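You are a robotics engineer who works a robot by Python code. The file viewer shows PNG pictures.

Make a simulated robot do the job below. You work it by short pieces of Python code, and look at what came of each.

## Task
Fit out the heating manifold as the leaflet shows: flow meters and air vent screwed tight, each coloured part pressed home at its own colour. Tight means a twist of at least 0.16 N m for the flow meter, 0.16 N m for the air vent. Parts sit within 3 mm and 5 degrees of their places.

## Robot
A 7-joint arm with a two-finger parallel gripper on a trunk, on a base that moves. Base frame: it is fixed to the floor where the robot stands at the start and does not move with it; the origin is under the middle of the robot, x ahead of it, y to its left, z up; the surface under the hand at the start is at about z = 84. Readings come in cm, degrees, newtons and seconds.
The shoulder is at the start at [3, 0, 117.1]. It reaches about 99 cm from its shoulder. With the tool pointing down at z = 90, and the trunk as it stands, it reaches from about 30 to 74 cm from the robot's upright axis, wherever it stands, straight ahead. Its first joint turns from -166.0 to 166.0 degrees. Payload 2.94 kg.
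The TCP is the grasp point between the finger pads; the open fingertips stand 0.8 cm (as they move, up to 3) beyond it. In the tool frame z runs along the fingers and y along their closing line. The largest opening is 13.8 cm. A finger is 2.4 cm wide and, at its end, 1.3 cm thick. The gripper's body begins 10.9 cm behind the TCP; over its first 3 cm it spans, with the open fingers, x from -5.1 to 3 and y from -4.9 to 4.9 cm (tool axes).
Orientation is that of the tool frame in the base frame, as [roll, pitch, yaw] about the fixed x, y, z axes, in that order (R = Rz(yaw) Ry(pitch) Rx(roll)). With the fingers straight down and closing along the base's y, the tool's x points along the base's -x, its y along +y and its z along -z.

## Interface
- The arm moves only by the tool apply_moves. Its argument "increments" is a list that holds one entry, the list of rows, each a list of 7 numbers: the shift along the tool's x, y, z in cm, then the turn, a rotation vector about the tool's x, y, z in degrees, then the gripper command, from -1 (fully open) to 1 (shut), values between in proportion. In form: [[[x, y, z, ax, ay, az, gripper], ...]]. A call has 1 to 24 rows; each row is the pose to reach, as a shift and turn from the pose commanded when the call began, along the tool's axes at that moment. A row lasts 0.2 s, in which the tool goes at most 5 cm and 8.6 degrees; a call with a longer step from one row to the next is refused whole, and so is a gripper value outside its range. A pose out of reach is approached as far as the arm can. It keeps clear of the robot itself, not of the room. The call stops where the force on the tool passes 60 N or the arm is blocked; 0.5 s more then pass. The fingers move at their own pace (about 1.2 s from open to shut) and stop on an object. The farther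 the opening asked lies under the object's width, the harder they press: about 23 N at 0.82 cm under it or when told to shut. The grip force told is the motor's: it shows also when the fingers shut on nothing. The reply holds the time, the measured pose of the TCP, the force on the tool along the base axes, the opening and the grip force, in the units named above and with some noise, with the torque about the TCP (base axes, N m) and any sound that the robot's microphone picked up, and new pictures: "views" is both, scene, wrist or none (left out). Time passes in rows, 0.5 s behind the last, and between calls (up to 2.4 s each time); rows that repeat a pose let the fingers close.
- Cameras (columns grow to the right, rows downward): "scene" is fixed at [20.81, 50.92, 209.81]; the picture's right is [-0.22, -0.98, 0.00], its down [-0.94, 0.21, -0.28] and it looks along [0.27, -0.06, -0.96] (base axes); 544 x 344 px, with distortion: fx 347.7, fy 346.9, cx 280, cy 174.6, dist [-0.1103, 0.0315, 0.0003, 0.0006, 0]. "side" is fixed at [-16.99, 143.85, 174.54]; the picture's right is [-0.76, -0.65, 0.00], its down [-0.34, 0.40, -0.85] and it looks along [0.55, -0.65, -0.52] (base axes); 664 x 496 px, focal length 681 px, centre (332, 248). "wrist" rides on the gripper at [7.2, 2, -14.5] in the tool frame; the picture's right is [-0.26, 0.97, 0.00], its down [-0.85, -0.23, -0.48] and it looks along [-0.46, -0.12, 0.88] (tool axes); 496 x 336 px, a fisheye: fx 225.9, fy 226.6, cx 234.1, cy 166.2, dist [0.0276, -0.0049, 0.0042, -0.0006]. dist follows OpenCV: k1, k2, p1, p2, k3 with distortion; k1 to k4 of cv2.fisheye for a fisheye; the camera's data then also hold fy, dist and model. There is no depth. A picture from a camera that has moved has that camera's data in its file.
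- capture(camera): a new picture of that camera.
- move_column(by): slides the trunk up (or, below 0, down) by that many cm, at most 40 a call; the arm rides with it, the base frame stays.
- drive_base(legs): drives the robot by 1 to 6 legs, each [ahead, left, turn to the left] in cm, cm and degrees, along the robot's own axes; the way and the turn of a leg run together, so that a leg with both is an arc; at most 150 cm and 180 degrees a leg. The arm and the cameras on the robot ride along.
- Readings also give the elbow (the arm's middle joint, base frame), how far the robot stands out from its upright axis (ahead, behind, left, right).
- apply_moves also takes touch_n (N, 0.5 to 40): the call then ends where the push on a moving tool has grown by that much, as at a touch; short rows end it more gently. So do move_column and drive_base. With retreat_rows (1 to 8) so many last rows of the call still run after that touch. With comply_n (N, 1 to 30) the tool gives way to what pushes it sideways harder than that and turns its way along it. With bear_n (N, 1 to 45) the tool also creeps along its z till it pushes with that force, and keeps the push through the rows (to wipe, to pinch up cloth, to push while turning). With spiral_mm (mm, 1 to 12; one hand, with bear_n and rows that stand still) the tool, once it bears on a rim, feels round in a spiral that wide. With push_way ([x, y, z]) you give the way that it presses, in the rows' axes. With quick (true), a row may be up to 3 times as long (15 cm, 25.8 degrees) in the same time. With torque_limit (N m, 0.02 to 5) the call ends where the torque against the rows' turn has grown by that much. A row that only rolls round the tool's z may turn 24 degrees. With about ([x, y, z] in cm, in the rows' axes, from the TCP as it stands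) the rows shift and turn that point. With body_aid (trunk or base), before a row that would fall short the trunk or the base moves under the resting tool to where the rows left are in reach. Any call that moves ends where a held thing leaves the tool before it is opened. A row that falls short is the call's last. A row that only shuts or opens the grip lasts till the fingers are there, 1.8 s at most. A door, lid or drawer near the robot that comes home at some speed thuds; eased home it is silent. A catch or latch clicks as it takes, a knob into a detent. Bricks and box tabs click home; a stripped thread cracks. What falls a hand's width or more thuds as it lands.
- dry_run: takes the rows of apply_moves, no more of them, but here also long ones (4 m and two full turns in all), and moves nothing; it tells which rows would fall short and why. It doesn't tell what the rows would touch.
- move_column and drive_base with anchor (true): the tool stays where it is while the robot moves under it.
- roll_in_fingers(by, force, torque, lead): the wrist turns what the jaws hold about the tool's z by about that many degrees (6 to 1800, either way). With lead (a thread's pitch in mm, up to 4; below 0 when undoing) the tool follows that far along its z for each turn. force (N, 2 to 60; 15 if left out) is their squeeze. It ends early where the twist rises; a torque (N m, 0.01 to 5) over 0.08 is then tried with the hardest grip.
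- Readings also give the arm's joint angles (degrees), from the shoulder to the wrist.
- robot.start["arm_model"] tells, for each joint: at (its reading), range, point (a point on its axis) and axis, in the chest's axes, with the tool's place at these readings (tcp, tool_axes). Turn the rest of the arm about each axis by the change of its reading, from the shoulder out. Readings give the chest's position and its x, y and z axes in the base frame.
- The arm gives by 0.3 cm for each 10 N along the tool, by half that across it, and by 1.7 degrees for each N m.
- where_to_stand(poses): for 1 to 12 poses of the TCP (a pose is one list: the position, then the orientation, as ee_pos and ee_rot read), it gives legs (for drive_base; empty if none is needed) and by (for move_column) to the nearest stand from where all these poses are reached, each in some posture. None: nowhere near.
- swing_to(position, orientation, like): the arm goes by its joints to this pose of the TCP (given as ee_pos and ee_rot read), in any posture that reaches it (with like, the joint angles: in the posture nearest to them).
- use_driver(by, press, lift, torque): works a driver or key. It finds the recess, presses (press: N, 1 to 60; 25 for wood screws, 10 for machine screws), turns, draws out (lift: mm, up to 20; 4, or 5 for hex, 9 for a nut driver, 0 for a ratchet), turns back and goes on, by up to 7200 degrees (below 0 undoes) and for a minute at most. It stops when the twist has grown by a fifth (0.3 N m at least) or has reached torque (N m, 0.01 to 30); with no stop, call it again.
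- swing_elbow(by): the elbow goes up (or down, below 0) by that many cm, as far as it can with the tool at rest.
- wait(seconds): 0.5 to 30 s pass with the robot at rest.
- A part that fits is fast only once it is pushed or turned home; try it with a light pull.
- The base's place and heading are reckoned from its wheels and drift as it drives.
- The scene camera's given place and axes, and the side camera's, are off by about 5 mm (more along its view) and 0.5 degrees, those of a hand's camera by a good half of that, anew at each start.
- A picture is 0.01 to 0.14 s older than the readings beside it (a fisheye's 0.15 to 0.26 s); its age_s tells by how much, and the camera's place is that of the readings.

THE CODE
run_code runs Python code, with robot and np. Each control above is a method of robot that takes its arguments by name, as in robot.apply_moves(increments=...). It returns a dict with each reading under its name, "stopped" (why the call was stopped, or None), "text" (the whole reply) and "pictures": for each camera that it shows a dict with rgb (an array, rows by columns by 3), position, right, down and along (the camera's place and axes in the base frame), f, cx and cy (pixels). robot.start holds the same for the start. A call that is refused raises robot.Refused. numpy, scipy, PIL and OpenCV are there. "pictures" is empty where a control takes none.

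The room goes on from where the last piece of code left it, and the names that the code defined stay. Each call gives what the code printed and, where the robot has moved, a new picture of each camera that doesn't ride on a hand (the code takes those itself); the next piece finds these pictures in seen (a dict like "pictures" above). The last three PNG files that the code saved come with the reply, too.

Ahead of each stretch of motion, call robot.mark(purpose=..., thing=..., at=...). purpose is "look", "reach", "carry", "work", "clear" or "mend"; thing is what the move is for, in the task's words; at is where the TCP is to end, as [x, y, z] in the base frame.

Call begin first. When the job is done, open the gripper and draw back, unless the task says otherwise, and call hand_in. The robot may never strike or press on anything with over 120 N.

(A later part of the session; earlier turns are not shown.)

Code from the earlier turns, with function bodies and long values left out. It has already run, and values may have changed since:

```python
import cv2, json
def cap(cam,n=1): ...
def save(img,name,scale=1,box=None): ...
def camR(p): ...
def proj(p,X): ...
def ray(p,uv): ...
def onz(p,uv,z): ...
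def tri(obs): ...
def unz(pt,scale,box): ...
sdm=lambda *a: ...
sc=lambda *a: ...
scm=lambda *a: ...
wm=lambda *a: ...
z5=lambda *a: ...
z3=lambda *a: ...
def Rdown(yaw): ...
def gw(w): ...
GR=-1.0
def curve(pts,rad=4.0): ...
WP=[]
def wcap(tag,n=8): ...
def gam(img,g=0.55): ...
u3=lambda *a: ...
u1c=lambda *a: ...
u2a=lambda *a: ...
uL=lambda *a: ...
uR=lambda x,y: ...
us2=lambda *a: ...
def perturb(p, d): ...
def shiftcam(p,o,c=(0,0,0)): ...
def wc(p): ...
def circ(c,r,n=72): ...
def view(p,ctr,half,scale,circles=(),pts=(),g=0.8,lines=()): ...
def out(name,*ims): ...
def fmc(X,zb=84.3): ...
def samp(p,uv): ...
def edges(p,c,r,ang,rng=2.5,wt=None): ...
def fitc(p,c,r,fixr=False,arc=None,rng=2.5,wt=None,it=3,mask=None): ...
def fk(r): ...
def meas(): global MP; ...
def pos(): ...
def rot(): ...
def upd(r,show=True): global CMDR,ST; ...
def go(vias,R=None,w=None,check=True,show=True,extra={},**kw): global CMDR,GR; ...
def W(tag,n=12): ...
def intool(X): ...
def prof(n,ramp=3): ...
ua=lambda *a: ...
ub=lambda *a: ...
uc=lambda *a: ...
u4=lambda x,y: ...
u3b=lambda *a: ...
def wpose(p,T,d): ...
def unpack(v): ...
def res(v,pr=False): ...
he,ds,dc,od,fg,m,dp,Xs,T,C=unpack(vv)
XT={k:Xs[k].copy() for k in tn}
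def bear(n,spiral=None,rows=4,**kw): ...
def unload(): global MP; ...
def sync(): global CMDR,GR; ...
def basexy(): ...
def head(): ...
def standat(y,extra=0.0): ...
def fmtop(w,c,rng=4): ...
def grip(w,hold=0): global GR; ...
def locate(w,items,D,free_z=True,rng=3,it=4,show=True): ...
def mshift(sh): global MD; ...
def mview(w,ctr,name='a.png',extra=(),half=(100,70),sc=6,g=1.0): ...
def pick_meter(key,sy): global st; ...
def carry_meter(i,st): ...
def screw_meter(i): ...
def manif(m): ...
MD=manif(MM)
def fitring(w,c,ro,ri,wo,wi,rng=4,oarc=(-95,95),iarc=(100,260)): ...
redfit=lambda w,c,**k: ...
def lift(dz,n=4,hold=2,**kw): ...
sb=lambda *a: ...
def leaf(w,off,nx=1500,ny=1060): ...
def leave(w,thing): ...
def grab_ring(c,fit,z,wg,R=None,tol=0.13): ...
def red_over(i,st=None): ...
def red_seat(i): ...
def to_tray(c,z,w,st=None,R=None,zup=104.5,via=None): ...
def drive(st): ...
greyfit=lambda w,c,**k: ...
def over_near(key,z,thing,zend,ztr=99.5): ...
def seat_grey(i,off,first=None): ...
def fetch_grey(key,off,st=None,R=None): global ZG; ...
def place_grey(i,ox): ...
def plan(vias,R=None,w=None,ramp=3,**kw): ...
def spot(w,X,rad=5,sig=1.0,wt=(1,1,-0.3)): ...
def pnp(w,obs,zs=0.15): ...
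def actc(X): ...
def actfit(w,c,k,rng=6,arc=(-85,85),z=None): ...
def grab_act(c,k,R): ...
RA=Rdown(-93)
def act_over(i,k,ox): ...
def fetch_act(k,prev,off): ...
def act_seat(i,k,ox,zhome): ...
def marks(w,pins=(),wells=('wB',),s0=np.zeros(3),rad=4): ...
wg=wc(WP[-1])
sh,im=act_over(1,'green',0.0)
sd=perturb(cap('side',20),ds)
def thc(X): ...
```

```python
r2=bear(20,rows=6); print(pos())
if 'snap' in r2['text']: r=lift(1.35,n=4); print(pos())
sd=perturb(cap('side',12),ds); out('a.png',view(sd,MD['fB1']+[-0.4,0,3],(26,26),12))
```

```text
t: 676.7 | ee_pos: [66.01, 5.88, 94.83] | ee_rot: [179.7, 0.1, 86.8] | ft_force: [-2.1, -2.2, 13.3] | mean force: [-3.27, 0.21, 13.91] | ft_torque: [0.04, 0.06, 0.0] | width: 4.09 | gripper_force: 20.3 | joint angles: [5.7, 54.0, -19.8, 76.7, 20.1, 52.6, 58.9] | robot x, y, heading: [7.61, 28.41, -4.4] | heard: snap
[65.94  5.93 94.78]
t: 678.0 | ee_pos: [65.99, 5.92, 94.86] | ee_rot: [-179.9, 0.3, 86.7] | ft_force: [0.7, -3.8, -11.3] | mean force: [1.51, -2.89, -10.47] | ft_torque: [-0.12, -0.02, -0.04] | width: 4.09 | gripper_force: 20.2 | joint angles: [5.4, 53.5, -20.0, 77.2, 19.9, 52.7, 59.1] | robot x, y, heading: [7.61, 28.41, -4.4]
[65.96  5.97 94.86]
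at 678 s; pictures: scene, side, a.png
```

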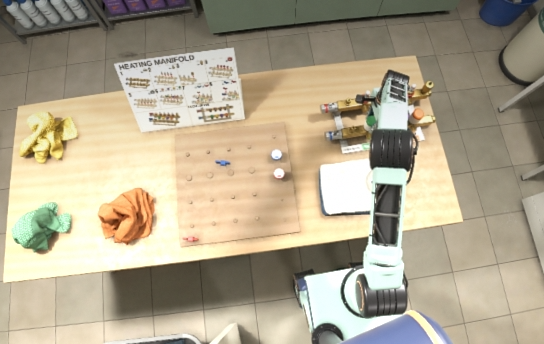

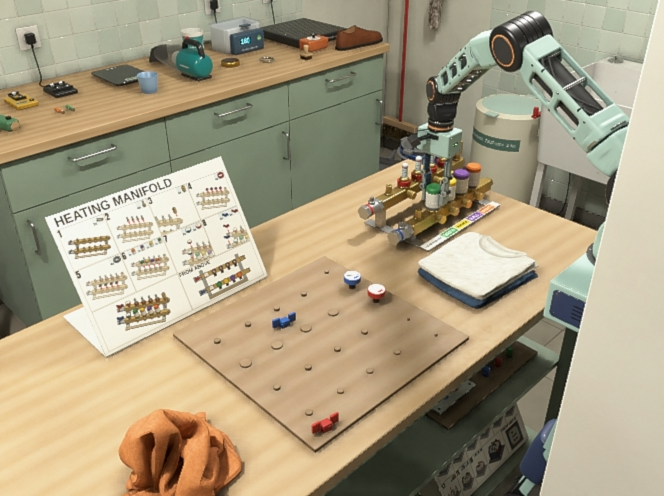

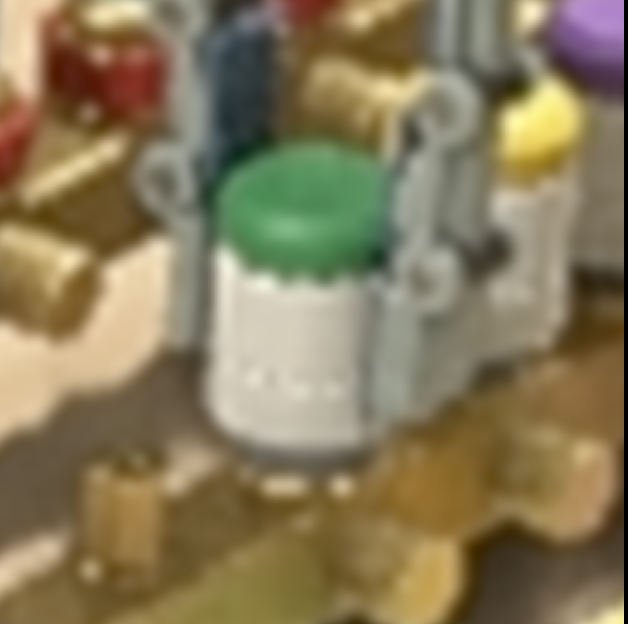

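```python
leave(5.9,'green actuator'); CMDR=rot(); c=XT['thB']+[0.45,-0.45,0]; p=pos()
robot.mark(purpose='reach',thing='blue thermometer',at=[c[0],c[1],89.2])
go([[p[0],p[1],101],[p[0]-1,p[1]+14,101.3],[c[0],c[1]-1,99],[c[0],c[1],94.5]],R=RA,w=5.3,rad=3.5,step=4.5,wspan=0.2,ramp=4)
def face(w,c,rng=5): return fitc(w,c,1.8,rng=rng,wt=[-1,-1,-1] if False else None)
def facefit(w,c,k,rng=5,arc=None): return fitc(w,c,1.8,rng=rng,arc=arc,wt=[-1,-0.5,0] if k=='thB' else [0,-0.7,-1])
def topview(w,c,half=2.5,n=400,g=1.0):
    u=np.linspace(half,-half,n); X=np.stack([c[0]+u[:,None]+0*u[None,:],c[1]+u[None,:]+0*u[:,None],np.full((n,n),c[2])],-1)
    q=proj(w,X.reshape(-1,3)).reshape(n,n,2).astype(np.float32); return cv2.remap(w['f32'],q[...,0],q[...,1],cv2.INTER_CUBIC),X
def tagdir(w,c,k):
    im,X=topview(w,c); d=X[...,:2]-c[:2]; rr=np.hypot(d[...,0],d[...,1])
    s=(im[...,2]-im[...,0]) if k=='thB' else (im[...,0]-im[...,2]); s=s-np.median(s[rr<1.5]); s=np.where((rr<1.55)&(s>0.35*s[rr<1.55].max()),s,0)
    m=(d*s[...,None]).sum((0,1))/s.sum(); e=d-m; Cv=np.einsum('ij,ijk,ijl->kl',s,e,e)/s.sum(); ev=np.linalg.eigh(Cv)[1][:,1]; ev*=np.sign(ev[1])
    return round(np.degrees(np.arctan2(-m[1],-m[0])),1),round(np.degrees(np.arctan2(-ev[0],ev[1])),1),np.clip(im,0,255).astype(np.uint8)
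w=W('hover thB',16); ims=[]
for k in('thB','thR'):
    f=facefit(w,XT[k]+[0.45,-0.45,0],k); t=tagdir(w,f[0],k); print(k,f,t[:2]); ims.append(t[2])
f=facefit(w,c,'thB')
out('a.png',view(w,c,(70,55),6,[f[:2]]),*ims)
```

```text
t: 679.5 | ee_pos: [65.99, 5.91, 94.87] | ee_rot: [-179.9, 0.3, 86.7] | ft_force: [0.7, -0.5, -0.2] | mean force: [0.12, -0.08, -0.82] | ft_torque: [0.01, -0.01, 0.0] | width: 5.9 | gripper_force: 0.1 | joint angles: [5.5, 53.8, -20.0, 76.9, 19.9, 52.8, 59.0] | robot x, y, heading: [7.61, 28.41, -4.4]
t: 682.6 | ee_pos: [63.77, 42.75, 95.35] | ee_rot: [-179.9, -0.2, 86.8] | ft_force: [0.4, -0.1, -0.7] | ft_torque: [-0.02, -0.01, -0.01] | width: 5.33 | gripper_force: 0.0 | joint angles: [-32.0, 47.2, -18.5, 89.2, 18.9, 46.7, 95.0] | robot x, y, heading: [7.61, 28.41, -4.4]
thB (array([63.7 , 42.68, 87.95]), 1.856, 0.011) (np.float64(-4.6), np.float64(-5.9))
thR (array([56.2 , 43.43, 87.98]), 1.857, 0.011) (np.float64(-5.0), np.float64(-6.8))
at 683 s; pictures: scene, side, a.png
```

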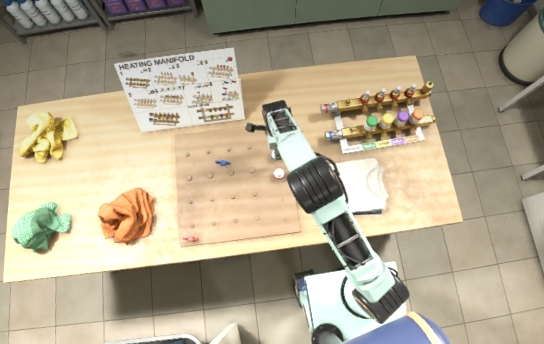

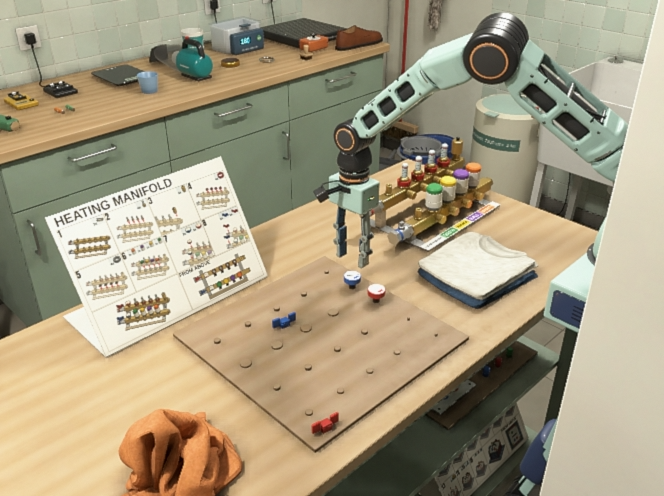

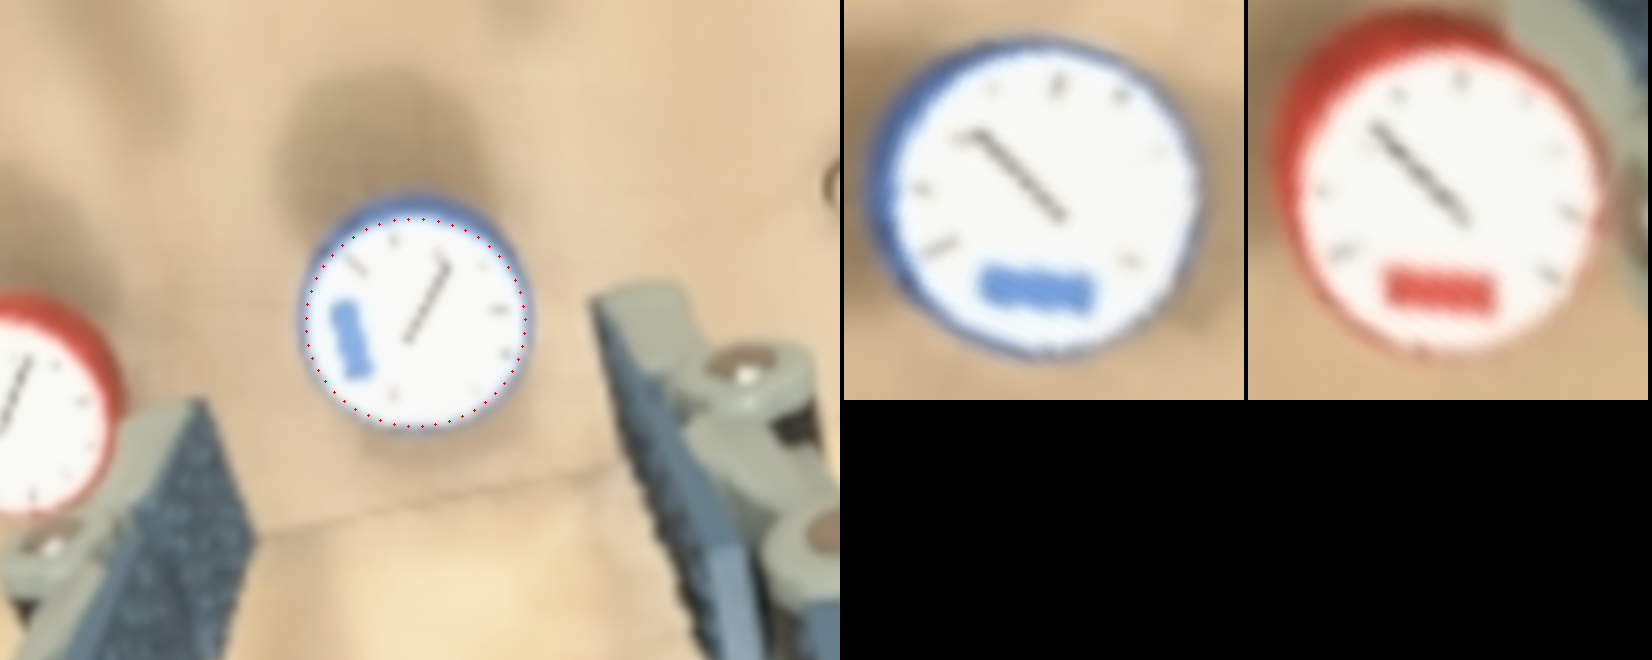

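```python
RT=Rdown(-95.5)
def grab_th(c,k):
    go([[c[0],c[1],93],[c[0],c[1],89.3]],R=RT,step=1.3,rad=1.2)
    w=W('at th'); f=facefit(w,c,k); o=intool(f[0]); print(f,o)
    if abs(o[0])>0.13 or abs(o[1])>0.12: go([[f[0][0],f[0][1],89.3]],R=RT,nmin=1,ghold=2.8)
    else: grip(2.8)
    w=W('grip th',16)
    for z in(87.8,88,88.2):
        f=facefit(w,[*pos()[:2],z],k,arc=[(-60,60),(120,240)]); print(z,f[1:],intool(f[0]))
    return view(w,pos()-[0,0,1.3],(55,50),7,[f[:2],([*pos()[:2],86.7],1.98)])
out('a.png',grab_th(f[0],'thB'))
```

```text
t: 684.7 | ee_pos: [63.68, 42.57, 89.27] | ee_rot: [-179.9, -0.1, 84.8] | ft_force: [-0.2, -1.1, 0.1] | ft_torque: [-0.01, 0.0, -0.01] | width: 5.33 | gripper_force: 0.1 | joint angles: [-30.9, 53.6, -17.0, 88.6, 21.2, 41.2, 95.3] | robot x, y, heading: [7.61, 28.41, -4.4]
(array([63.65, 42.51, 87.95]), 1.872, 0.008) [-0.1  -0.04  1.34]
t: 685.5 | ee_pos: [63.68, 42.58, 89.26] | ee_rot: [-179.7, -0.1, 84.3] | ft_force: [0.1, -0.3, 0.4] | mean force: [0.24, 0.18, 0.2] | ft_torque: [0.02, 0.04, -0.01] | width: 3.97 | gripper_force: 22.6 | joint angles: [-30.9, 53.6, -17.1, 88.5, 21.4, 41.2, 95.7] | robot x, y, heading: [7.61, 28.41, -4.4]
87.8 (1.882, 0.008) [-0.13 -0.05  1.42]
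88 (1.859, 0.007) [-0.04 -0.02  1.22]
88.2 (1.835, 0.008) [0.05 0.01 1.02]
at 686 s; pictures: scene, side, a.png
```

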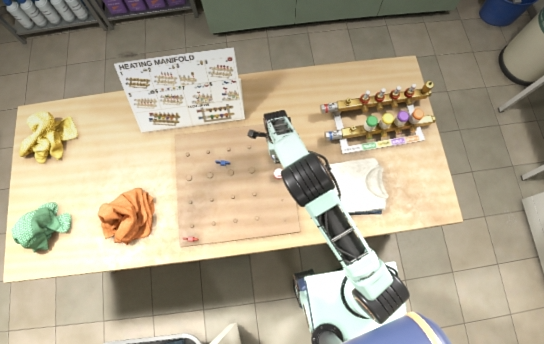

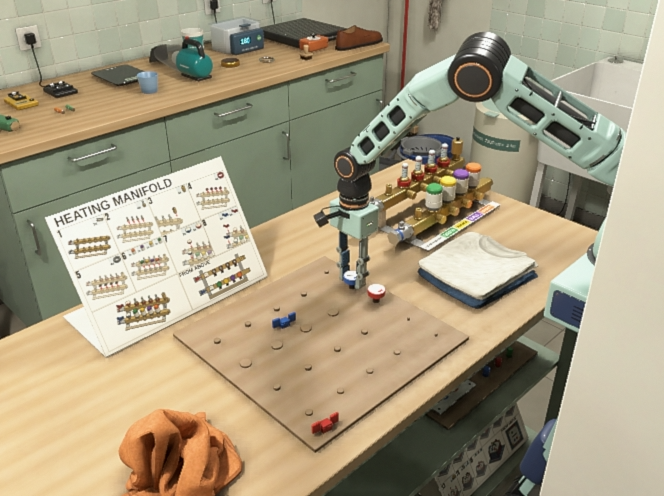

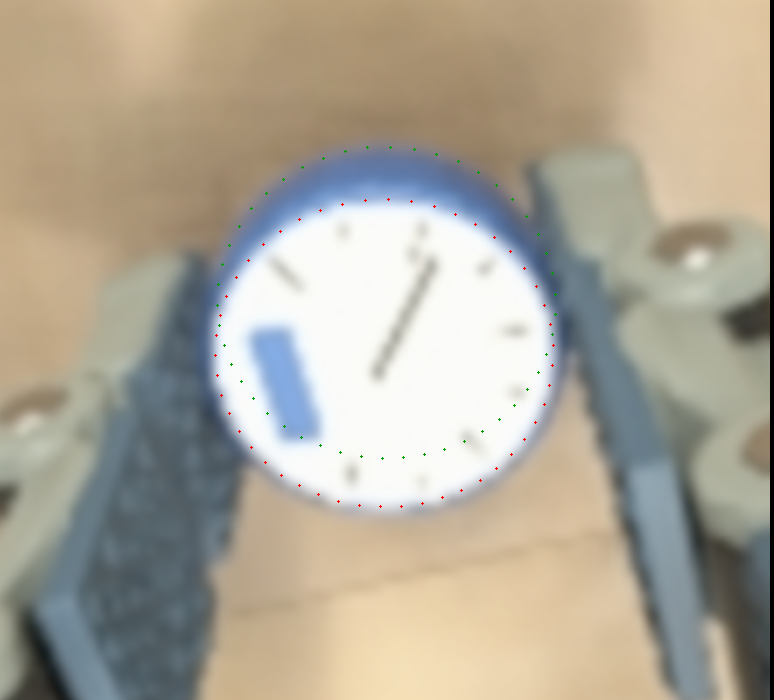

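```python
tg=MD['wB']; p=pos()
robot.mark(purpose='carry',thing='blue thermometer',at=[tg[0],tg[1],94.7])
go([[p[0],p[1],96],[p[0]+1,p[1]-10,101],[tg[0],tg[1],101],[tg[0],tg[1],97.8]],R=RA,rad=2.8,step=3.6,ramp=4,rspan=(0.15,0.85))
w=W('th above',16); sd=perturb(cap('side',24),ds)
for z in(1.0,1.15,1.3):
    f=facefit(w,pos()-[0,0,z],'thB',arc=[(-60,60),(120,240)]); print(z,f[1:],intool(f[0]))
print(pos(),MD['wB'],MD['stB'])
out('a.png',view(w,MD['wB']+[0,3,0],(65,75),7,[(MD['wB'],.31),(MD['wB'],.85),(MD['stB'],.35),f[:2]],g=1.0))
out('b.png',view(sd,MD['wB']+[-0.4,0,2.5],(22,24),20,g=.8))
```

```text
t: 688.8 | ee_pos: [66.36, 12.46, 97.65] | ee_rot: [-180.0, -0.3, 86.7] | ft_force: [-0.2, 0.0, -0.5] | ft_torque: [-0.02, -0.02, -0.03] | width: 3.97 | gripper_force: 22.4 | joint angles: [-1.0, 48.7, -19.9, 81.6, 18.9, 53.0, 64.9] | robot x, y, heading: [7.61, 28.41, -4.4]
1.0 (1.843, 0.008) [0.03 0.02 1.  ]
1.15 (1.86, 0.008) [-0.04 -0.    1.15]
1.3 (1.879, 0.008) [-0.1  -0.02  1.3 ]
[66.32 12.49 97.65] [66.31 12.49 92.13] [66.63 19.34 91.26]
at 689 s; pictures: scene, side, a.png, b.png
```

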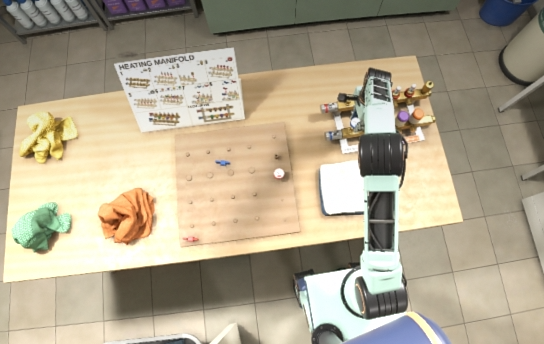

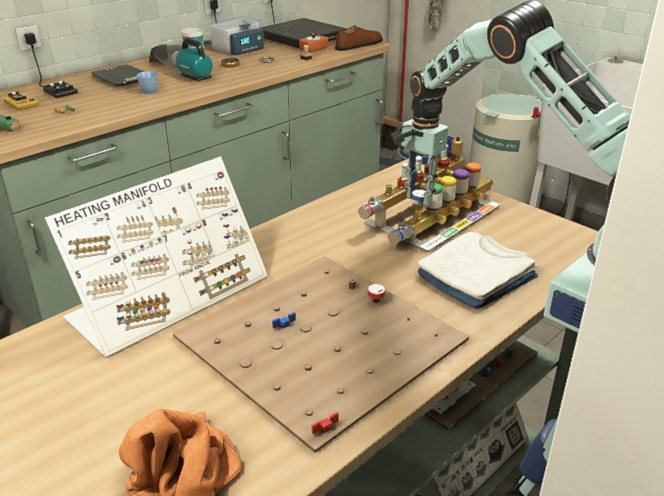

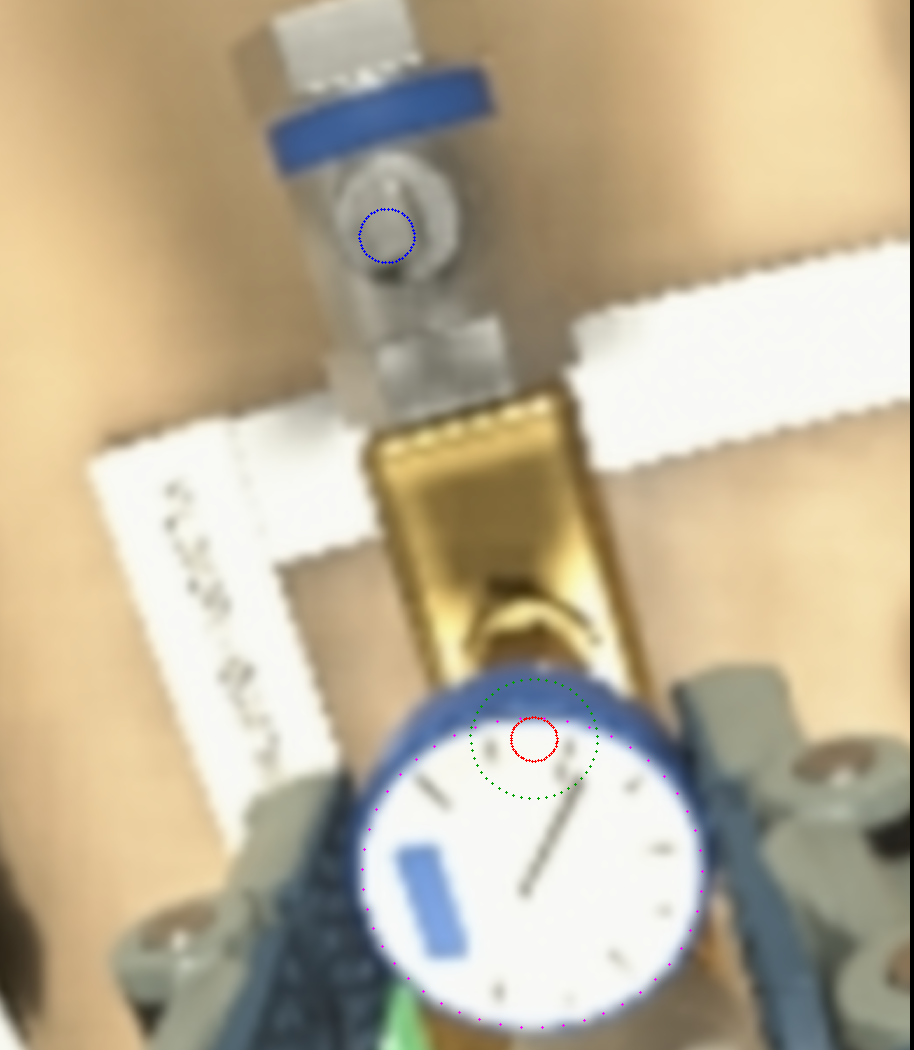

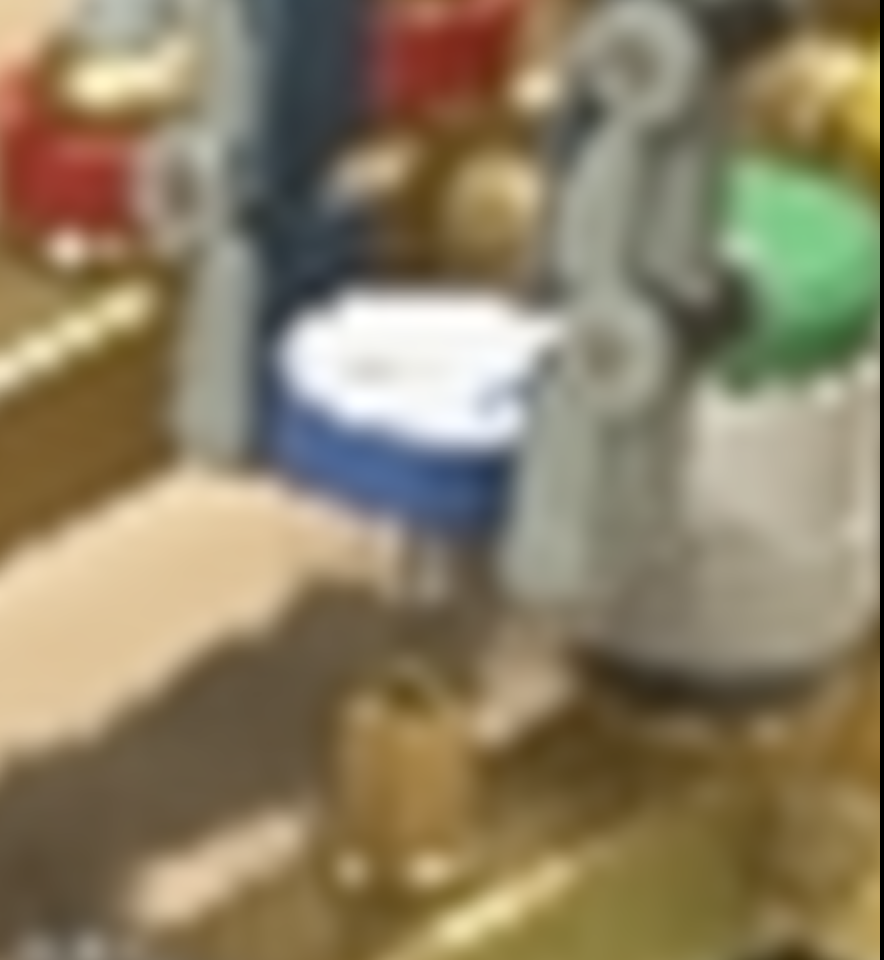

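```python
print(pos(), GR)
robot.mark(purpose='carry',thing='blue thermometer',at=[66.31,12.49,94.8])
r=go([[66.31,12.49,97.3],[66.31,12.49,94.8]],R=RA,step=0.3,rad=0.1,extra=dict(touch_n=4))
print(pos())
```

```text
[66.32 12.49 97.65] 0.5942028985507246
t: 691.9 | ee_pos: [66.26, 12.45, 94.98] | ee_rot: [179.9, -0.3, 86.7] | ft_force: [-0.3, -1.2, 0.4] | ft_torque: [-0.02, 0.0, -0.02] | width: 3.97 | gripper_force: 22.5 | joint angles: [-0.6, 51.0, -19.1, 82.1, 19.6, 50.2, 64.4] | robot x, y, heading: [7.61, 28.41, -4.4] | stopped in row 13: the force on the tool changed by as much as was asked; the commanded pose now lies on the row's line, as far along as the tool got
[66.2  12.52 94.97]
at 692 s; pictures: scene, side
```

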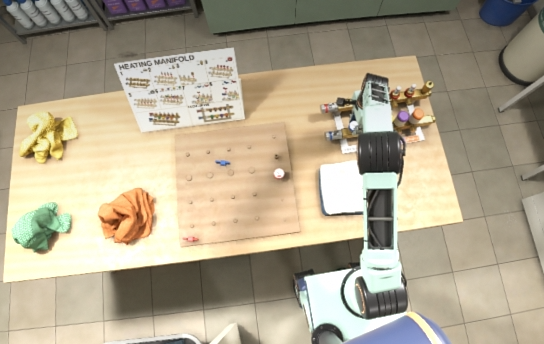

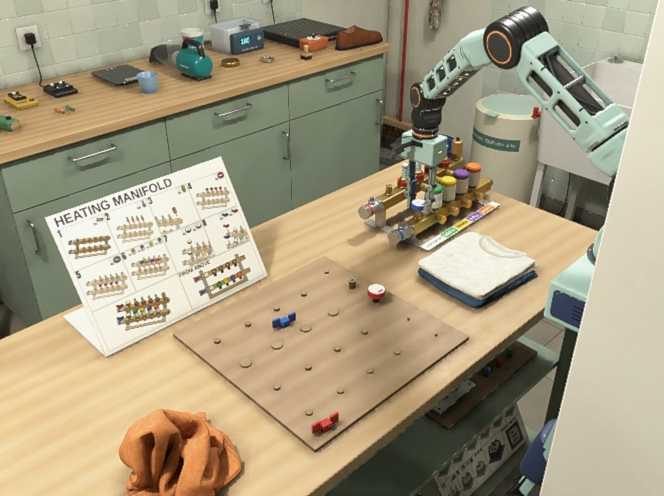

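```python
robot.mark(purpose='work',thing='blue thermometer',at=[66.3,12.5,94.6])
r=bear(20,rows=8)
print(r['text'])
```

```text
t: 693.6 | ee_pos: [66.31, 12.44, 94.36] | ee_rot: [179.9, -0.3, 86.8] | ft_force: [-2.8, 1.3, 18.4] | mean force: [-1.89, 0.82, 13.41] | ft_torque: [0.04, 0.12, 0.0] | width: 3.97 | gripper_force: 22.4 | joint angles: [-0.4, 51.9, -18.9, 81.7, 19.9, 49.6, 64.3] | robot x, y, heading: [7.61, 28.41, -4.4] | heard: snap
t: 693.6
ee_pos: [66.31, 12.44, 94.36]
ee_rot: [179.9, -0.3, 86.8]
ft_force: [-2.8, 1.3, 18.4]
mean force: [-1.89, 0.82, 13.41]
ft_torque: [0.04, 0.12, 0.0]
width: 3.97
gripper_force: 22.4
joint angles: [-0.4, 51.9, -18.9, 81.7, 19.9, 49.6, 64.3]
elbow: [40.7, 25.02, 141.7]
joints allow a turn about the tool's z of: [130.0, -280.0]
trunk travel left (down, up): [-44.1, 1.3]
robot x, y, heading: [7.61, 28.41, -4.4]
stands out: [64.9, 28.3, 28.3, 28.3]
chest position: [7.17, 28.45, 121.99]
chest axes: [[0.9973, -0.0735, 0.0022], [0.0735, 0.9973, -0.0005], [-0.0022, 0.0006, 1.0]]
heard: snap
stops so far: 2
at 694 s; pictures: scene, side
```

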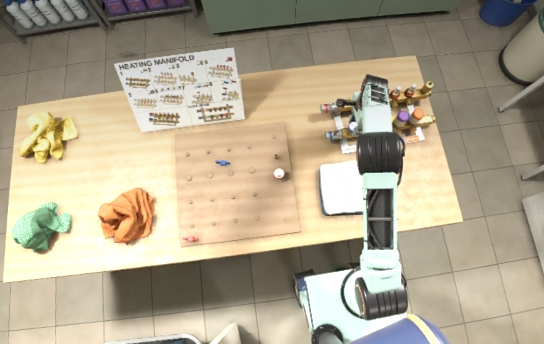

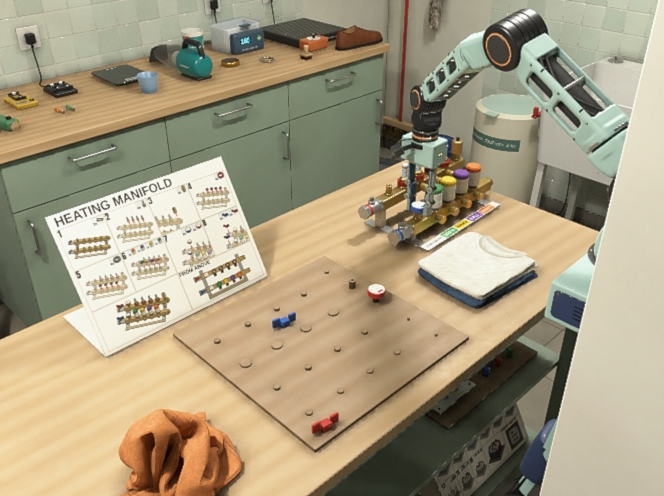

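```python
r=lift(1.2,n=4)
print(pos())
```

```text
t: 694.9 | ee_pos: [66.32, 12.44, 94.37] | ee_rot: [180.0, -0.2, 86.8] | ft_force: [0.7, -0.1, -4.9] | mean force: [0.45, 0.22, -4.26] | ft_torque: [-0.03, -0.03, -0.01] | width: 3.97 | gripper_force: 22.4 | joint angles: [-0.5, 51.5, -19.0, 82.1, 19.7, 49.6, 64.3] | robot x, y, heading: [7.61, 28.41, -4.4]
[66.31 12.52 94.43]
at 695 s; pictures: scene, side
```

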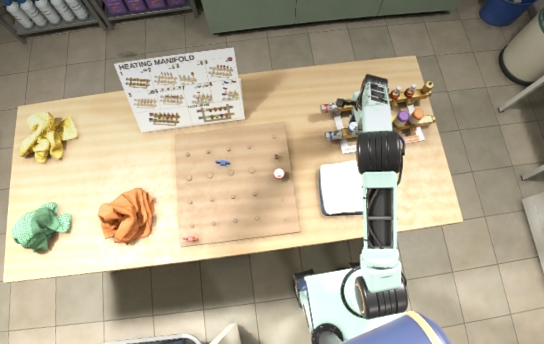

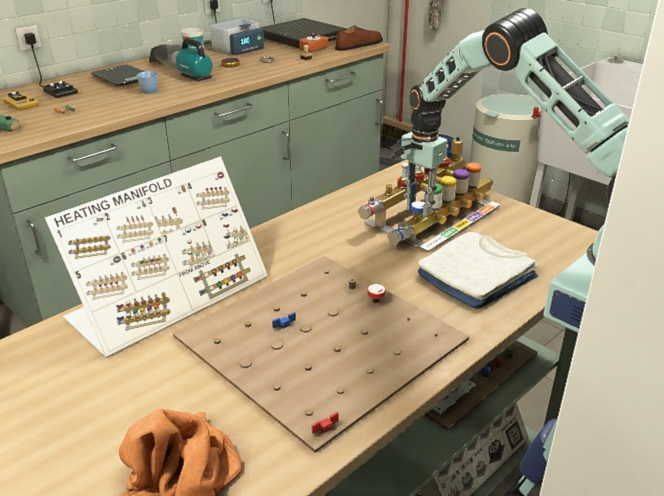

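```python
leave(5.3,'blue thermometer')
c=np.array([56.2,43.43,88.0])
robot.mark(purpose='reach',thing='red thermometer',at=[c[0],c[1],89.3])
p=pos()
go([[p[0],p[1],101.5],[58,33,101],[c[0],c[1],99],[c[0],c[1],95]],R=RT,rad=3.0,step=4.5,rspan=(0.15,0.9))
w=W('hover thR',8)
f=facefit(w,c,'thR'); print(f)
out('a.png',view(w,f[0],(55,50),7,[f[:2]]))
```

```text
t: 696.3 | ee_pos: [66.33, 12.43, 94.39] | ee_rot: [180.0, -0.2, 86.8] | ft_force: [0.3, -1.7, -0.1] | mean force: [-0.61, -0.2, -0.28] | ft_torque: [0.0, -0.01, 0.02] | width: 5.32 | gripper_force: 0.0 | joint angles: [-0.5, 51.6, -19.0, 82.0, 19.8, 49.7, 64.4] | robot x, y, heading: [7.61, 28.41, -4.4]
t: 699.2 | ee_pos: [56.33, 43.27, 95.28] | ee_rot: [-179.9, -0.3, 84.6] | ft_force: [0.2, 0.1, 0.4] | ft_torque: [-0.02, -0.01, 0.0] | width: 5.32 | gripper_force: 0.0 | joint angles: [-36.4, 38.9, -18.0, 105.9, 19.0, 38.0, 98.4] | robot x, y, heading: [7.61, 28.41, -4.4]
(array([56.33, 43.38, 88.  ]), 1.855, 0.01)
at 699 s; pictures: scene, side, a.png
```

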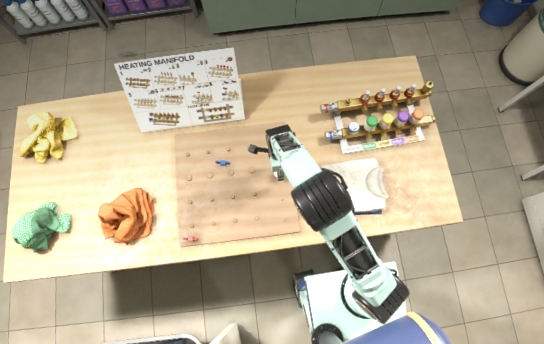

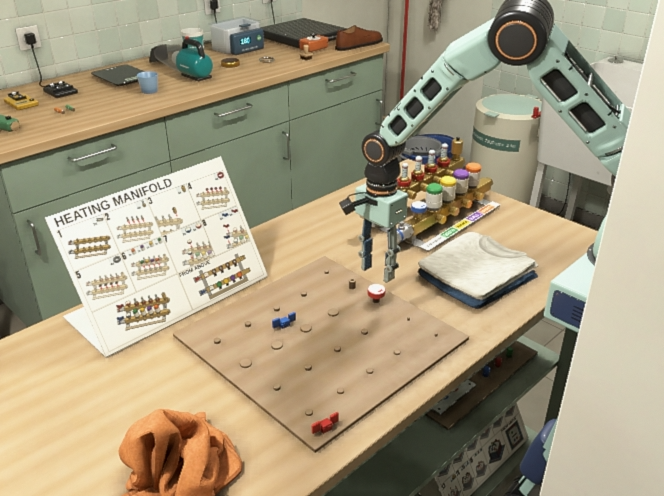

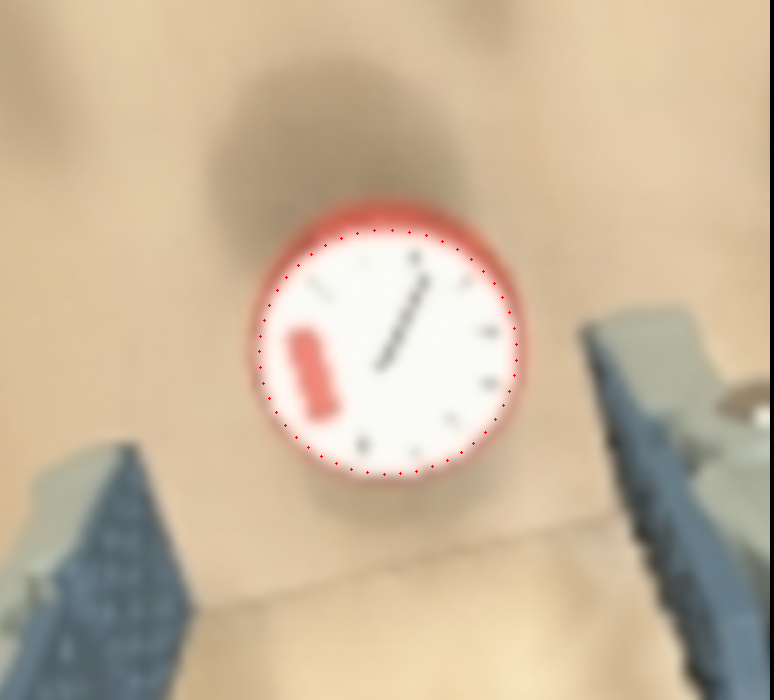

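```python
w_hov=w
im=grab_th(f[0],'thR')
out('a.png',im); print(pos())
save_w=W('x',8); out('b.png',gam(save_w['f32'],0.8))
```

```text
t: 701.2 | ee_pos: [56.28, 43.28, 89.24] | ee_rot: [-180.0, -0.4, 84.5] | ft_force: [0.8, 0.5, 0.3] | ft_torque: [0.0, 0.0, 0.03] | width: 5.32 | gripper_force: 0.1 | joint angles: [-34.1, 46.1, -15.1, 105.1, 21.7, 31.6, 96.1] | robot x, y, heading: [7.61, 28.41, -4.4]
(array([56.16, 43.34, 88.  ]), 1.861, 0.008) [-0.07 -0.09  1.24]
t: 702.0 | ee_pos: [56.27, 43.29, 89.25] | ee_rot: [-180.0, -0.4, 84.5] | ft_force: [0.1, 0.1, 0.1] | mean force: [0.18, -0.14, 0.16] | ft_torque: [0.0, 0.02, 0.01] | width: 3.97 | gripper_force: 23.1 | joint angles: [-34.1, 46.0, -15.1, 105.1, 21.7, 31.6, 96.1] | robot x, y, heading: [7.61, 28.41, -4.4]
87.8 (1.891, 0.008) [-0.19 -0.04  1.44]
88 (1.868, 0.008) [-0.1  -0.02  1.24]
88.2 (1.843, 0.007) [-0.01  0.01  1.04]
[56.26 43.41 89.24]
at 702 s; pictures: scene, side, a.png, b.png
```

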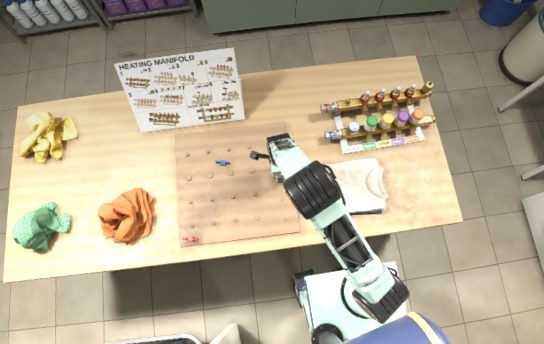

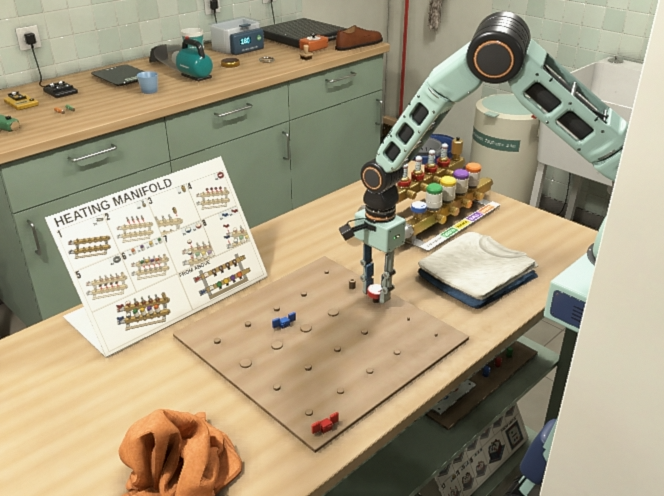

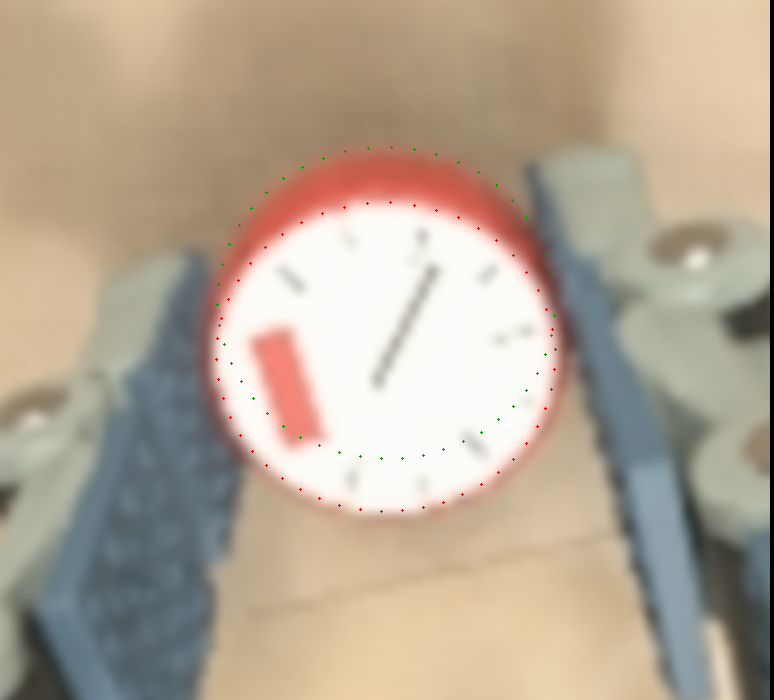

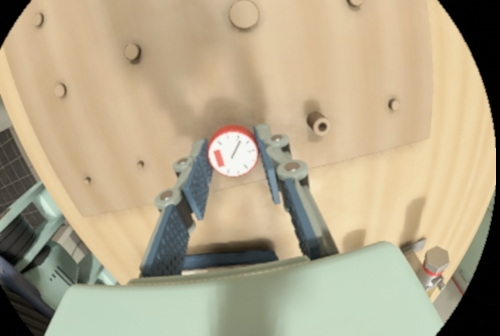

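```python
print(MD['wB'],MD['wR'],MD['stB'],MD['stR'])
t=MD['wR'].copy()
robot.mark(purpose='carry',thing='red thermometer',at=[t[0],t[1],98.1])
p=pos()
go([[p[0],p[1],98],[60,36,103],[t[0]-2,t[1]+3,105],[t[0],t[1],104],[t[0],t[1],101.2]],R=RA,rad=2.5,step=4.5,rspan=(0.2,0.85))
w=W('over wR',12)
print(pos())
im=view(w,t,(80,70),5,[(t,0.31),(t-[0,0,0.3],0.8),(MD['stR'],0.35)],pts=[MD['stR']])
s=perturb(cap('side',12),ds)
out('a.png',im); out('b.png',view(s,t+[-0.4,0,1],(36,30),11,pts=[t-[0.4,0,0]]))
```

```text
[66.31 12.49 92.13] [76.3  12.03 95.61] [66.63 19.34 91.26] [76.62 18.88 94.74]
t: 705.3 | ee_pos: [76.37, 11.73, 101.08] | ee_rot: [179.8, 0.0, 86.7] | ft_force: [0.6, 0.8, -0.3] | ft_torque: [0.0, -0.01, 0.0] | width: 3.97 | gripper_force: 22.6 | joint angles: [2.2, 63.3, -19.9, 45.7, 18.7, 73.1, 72.0] | robot x, y, heading: [7.61, 28.41, -4.4]
[ 76.36  11.87 101.19]
at 705 s; pictures: scene, side, a.png, b.png
```

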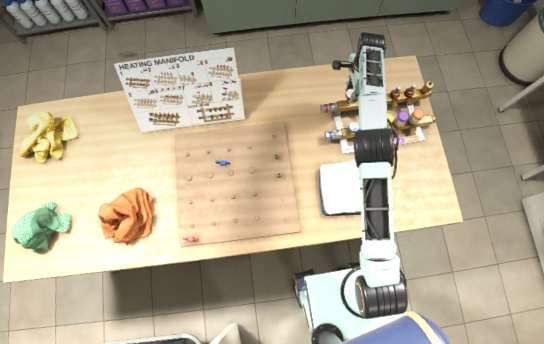

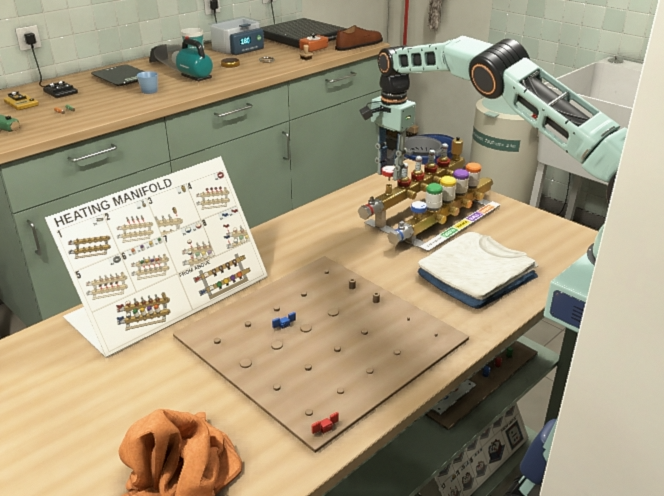

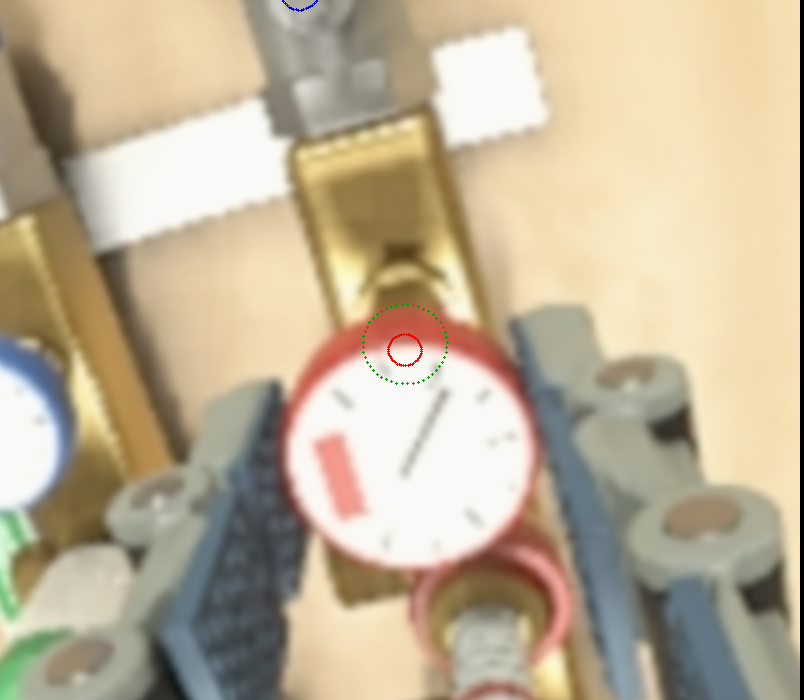

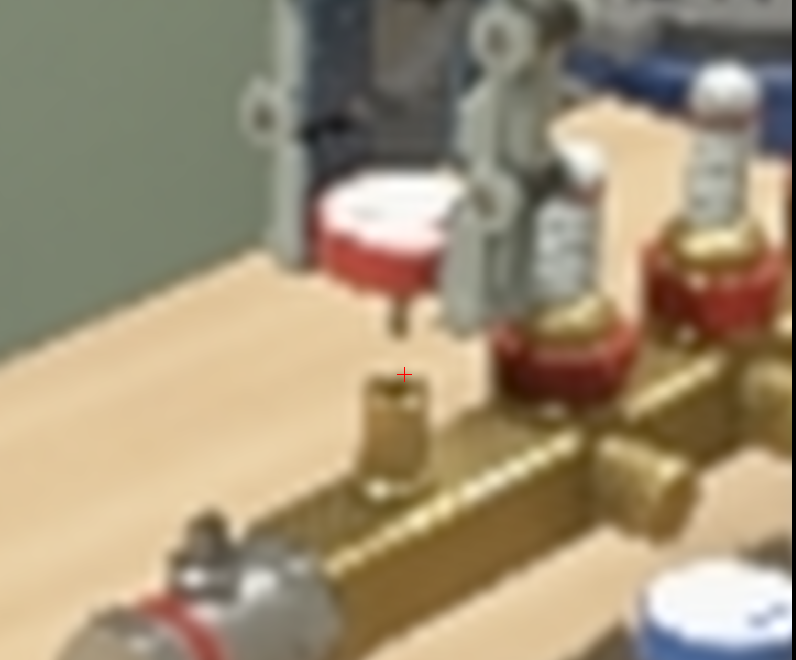

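```python
r=go([[t[0],t[1],100.7],[t[0],t[1],98.2]],R=RA,step=0.3,rad=0.1,extra=dict(touch_n=4))
print(pos())
```

```text
t: 708.2 | ee_pos: [76.2, 11.91, 98.55] | ee_rot: [179.9, -0.2, 86.8] | ft_force: [0.7, -1.4, 0.3] | ft_torque: [-0.04, -0.05, 0.0] | width: 3.97 | gripper_force: 23.0 | joint angles: [2.2, 65.1, -19.5, 46.6, 18.9, 70.6, 71.8] | robot x, y, heading: [7.61, 28.41, -4.4] | stopped in row 12: the force on the tool changed by as much as was asked; the commanded pose now lies on the row's line, as far along as the tool got
[76.22 12.   98.52]
at 708 s; pictures: scene, side
```

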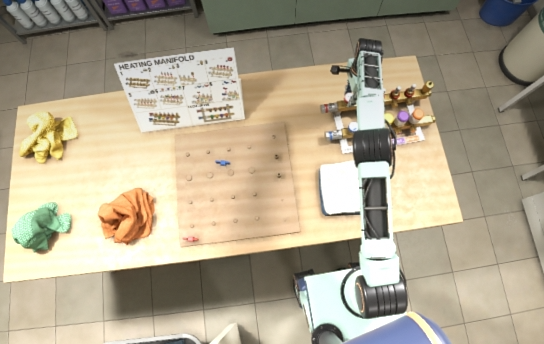

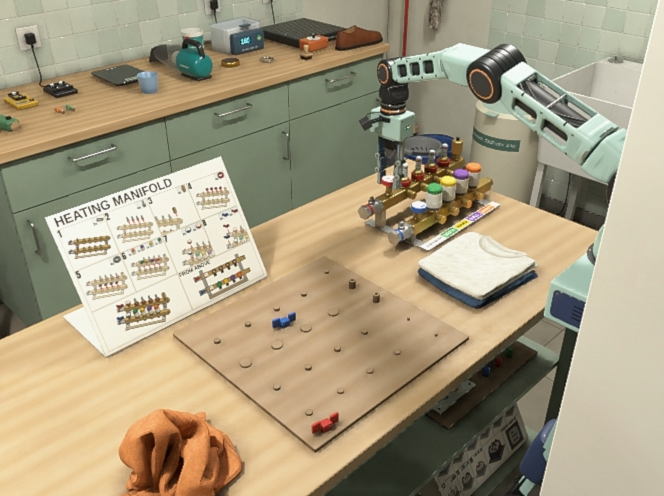

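```python
robot.mark(purpose='work',thing='red thermometer',at=[t[0],t[1],97.9])
r=bear(20,rows=8)
if 'snap' in r['text']:
    r=lift(1.25,n=4)
print(pos())
```

```text
t: 710.0 | ee_pos: [76.24, 11.91, 97.99] | ee_rot: [179.6, 0.0, 86.8] | ft_force: [-2.7, -2.0, 18.7] | mean force: [-0.85, -1.44, 12.62] | ft_torque: [0.06, 0.13, -0.01] | width: 3.97 | gripper_force: 22.8 | joint angles: [2.2, 65.8, -19.4, 46.5, 19.0, 69.8, 71.8] | robot x, y, heading: [7.61, 28.41, -4.4] | heard: snap
t: 711.3 | ee_pos: [76.25, 11.91, 97.99] | ee_rot: [179.8, -0.1, 86.8] | ft_force: [2.5, -2.4, -0.8] | mean force: [2.29, -2.32, -0.41] | ft_torque: [-0.05, -0.09, 0.0] | width: 3.97 | gripper_force: 23.0 | joint angles: [2.1, 65.2, -19.4, 47.3, 18.9, 69.6, 71.8] | robot x, y, heading: [7.61, 28.41, -4.4]
[76.26 12.01 97.95]
at 711 s; pictures: scene, side
```

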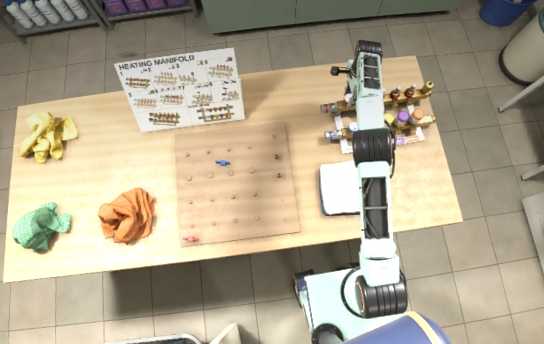

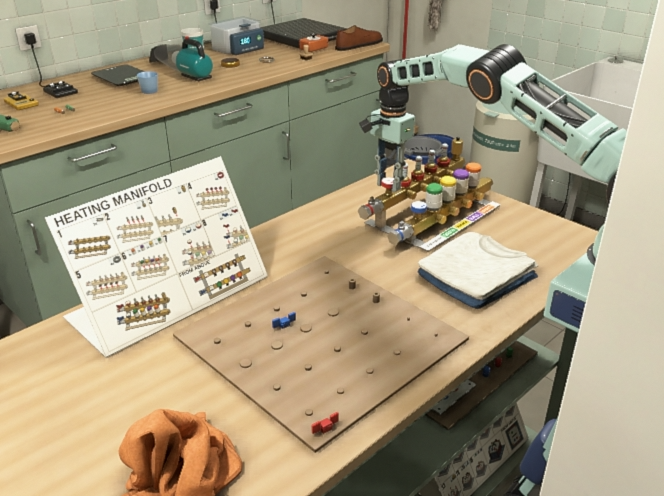

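```python
r=lift(0.35,n=1)
print(pos())
s=perturb(cap('side',24),ds); sc=perturb(cap('scene',24),dc)
hB=XT['hB']; hR=XT['hR']; print(hB,hR)
out('a.png',view(s,hB,(25,20),14,pts=[hB]),view(s,hR,(25,20),14,pts=[hR]))
a,_=topview(sc,hB,4,500); b,_=topview(sc,hR,4,500)
out('b.png',gam(a,0.8),gam(b,0.8))
a,_=topview(w_hov,hB+[0.5,-0.4,0],4,500)
out('c.png',gam(w_hov['f32'],0.8),gam(a,0.8))
```

```text
t: 712.0 | ee_pos: [76.25, 11.91, 98.0] | ee_rot: [179.9, -0.1, 86.8] | ft_force: [3.4, -0.9, -5.3] | mean force: [3.23, -1.18, -5.08] | ft_torque: [-0.05, -0.1, 0.02] | width: 3.97 | gripper_force: 23.2 | joint angles: [2.1, 65.1, -19.4, 47.4, 18.9, 69.7, 71.7] | robot x, y, heading: [7.61, 28.41, -4.4]
[76.26 12.01 97.96]
[65.26 63.58 86.51] [39.16 79.98 86.4 ]
at 712 s; pictures: scene, side, a.png, b.png, c.png
```

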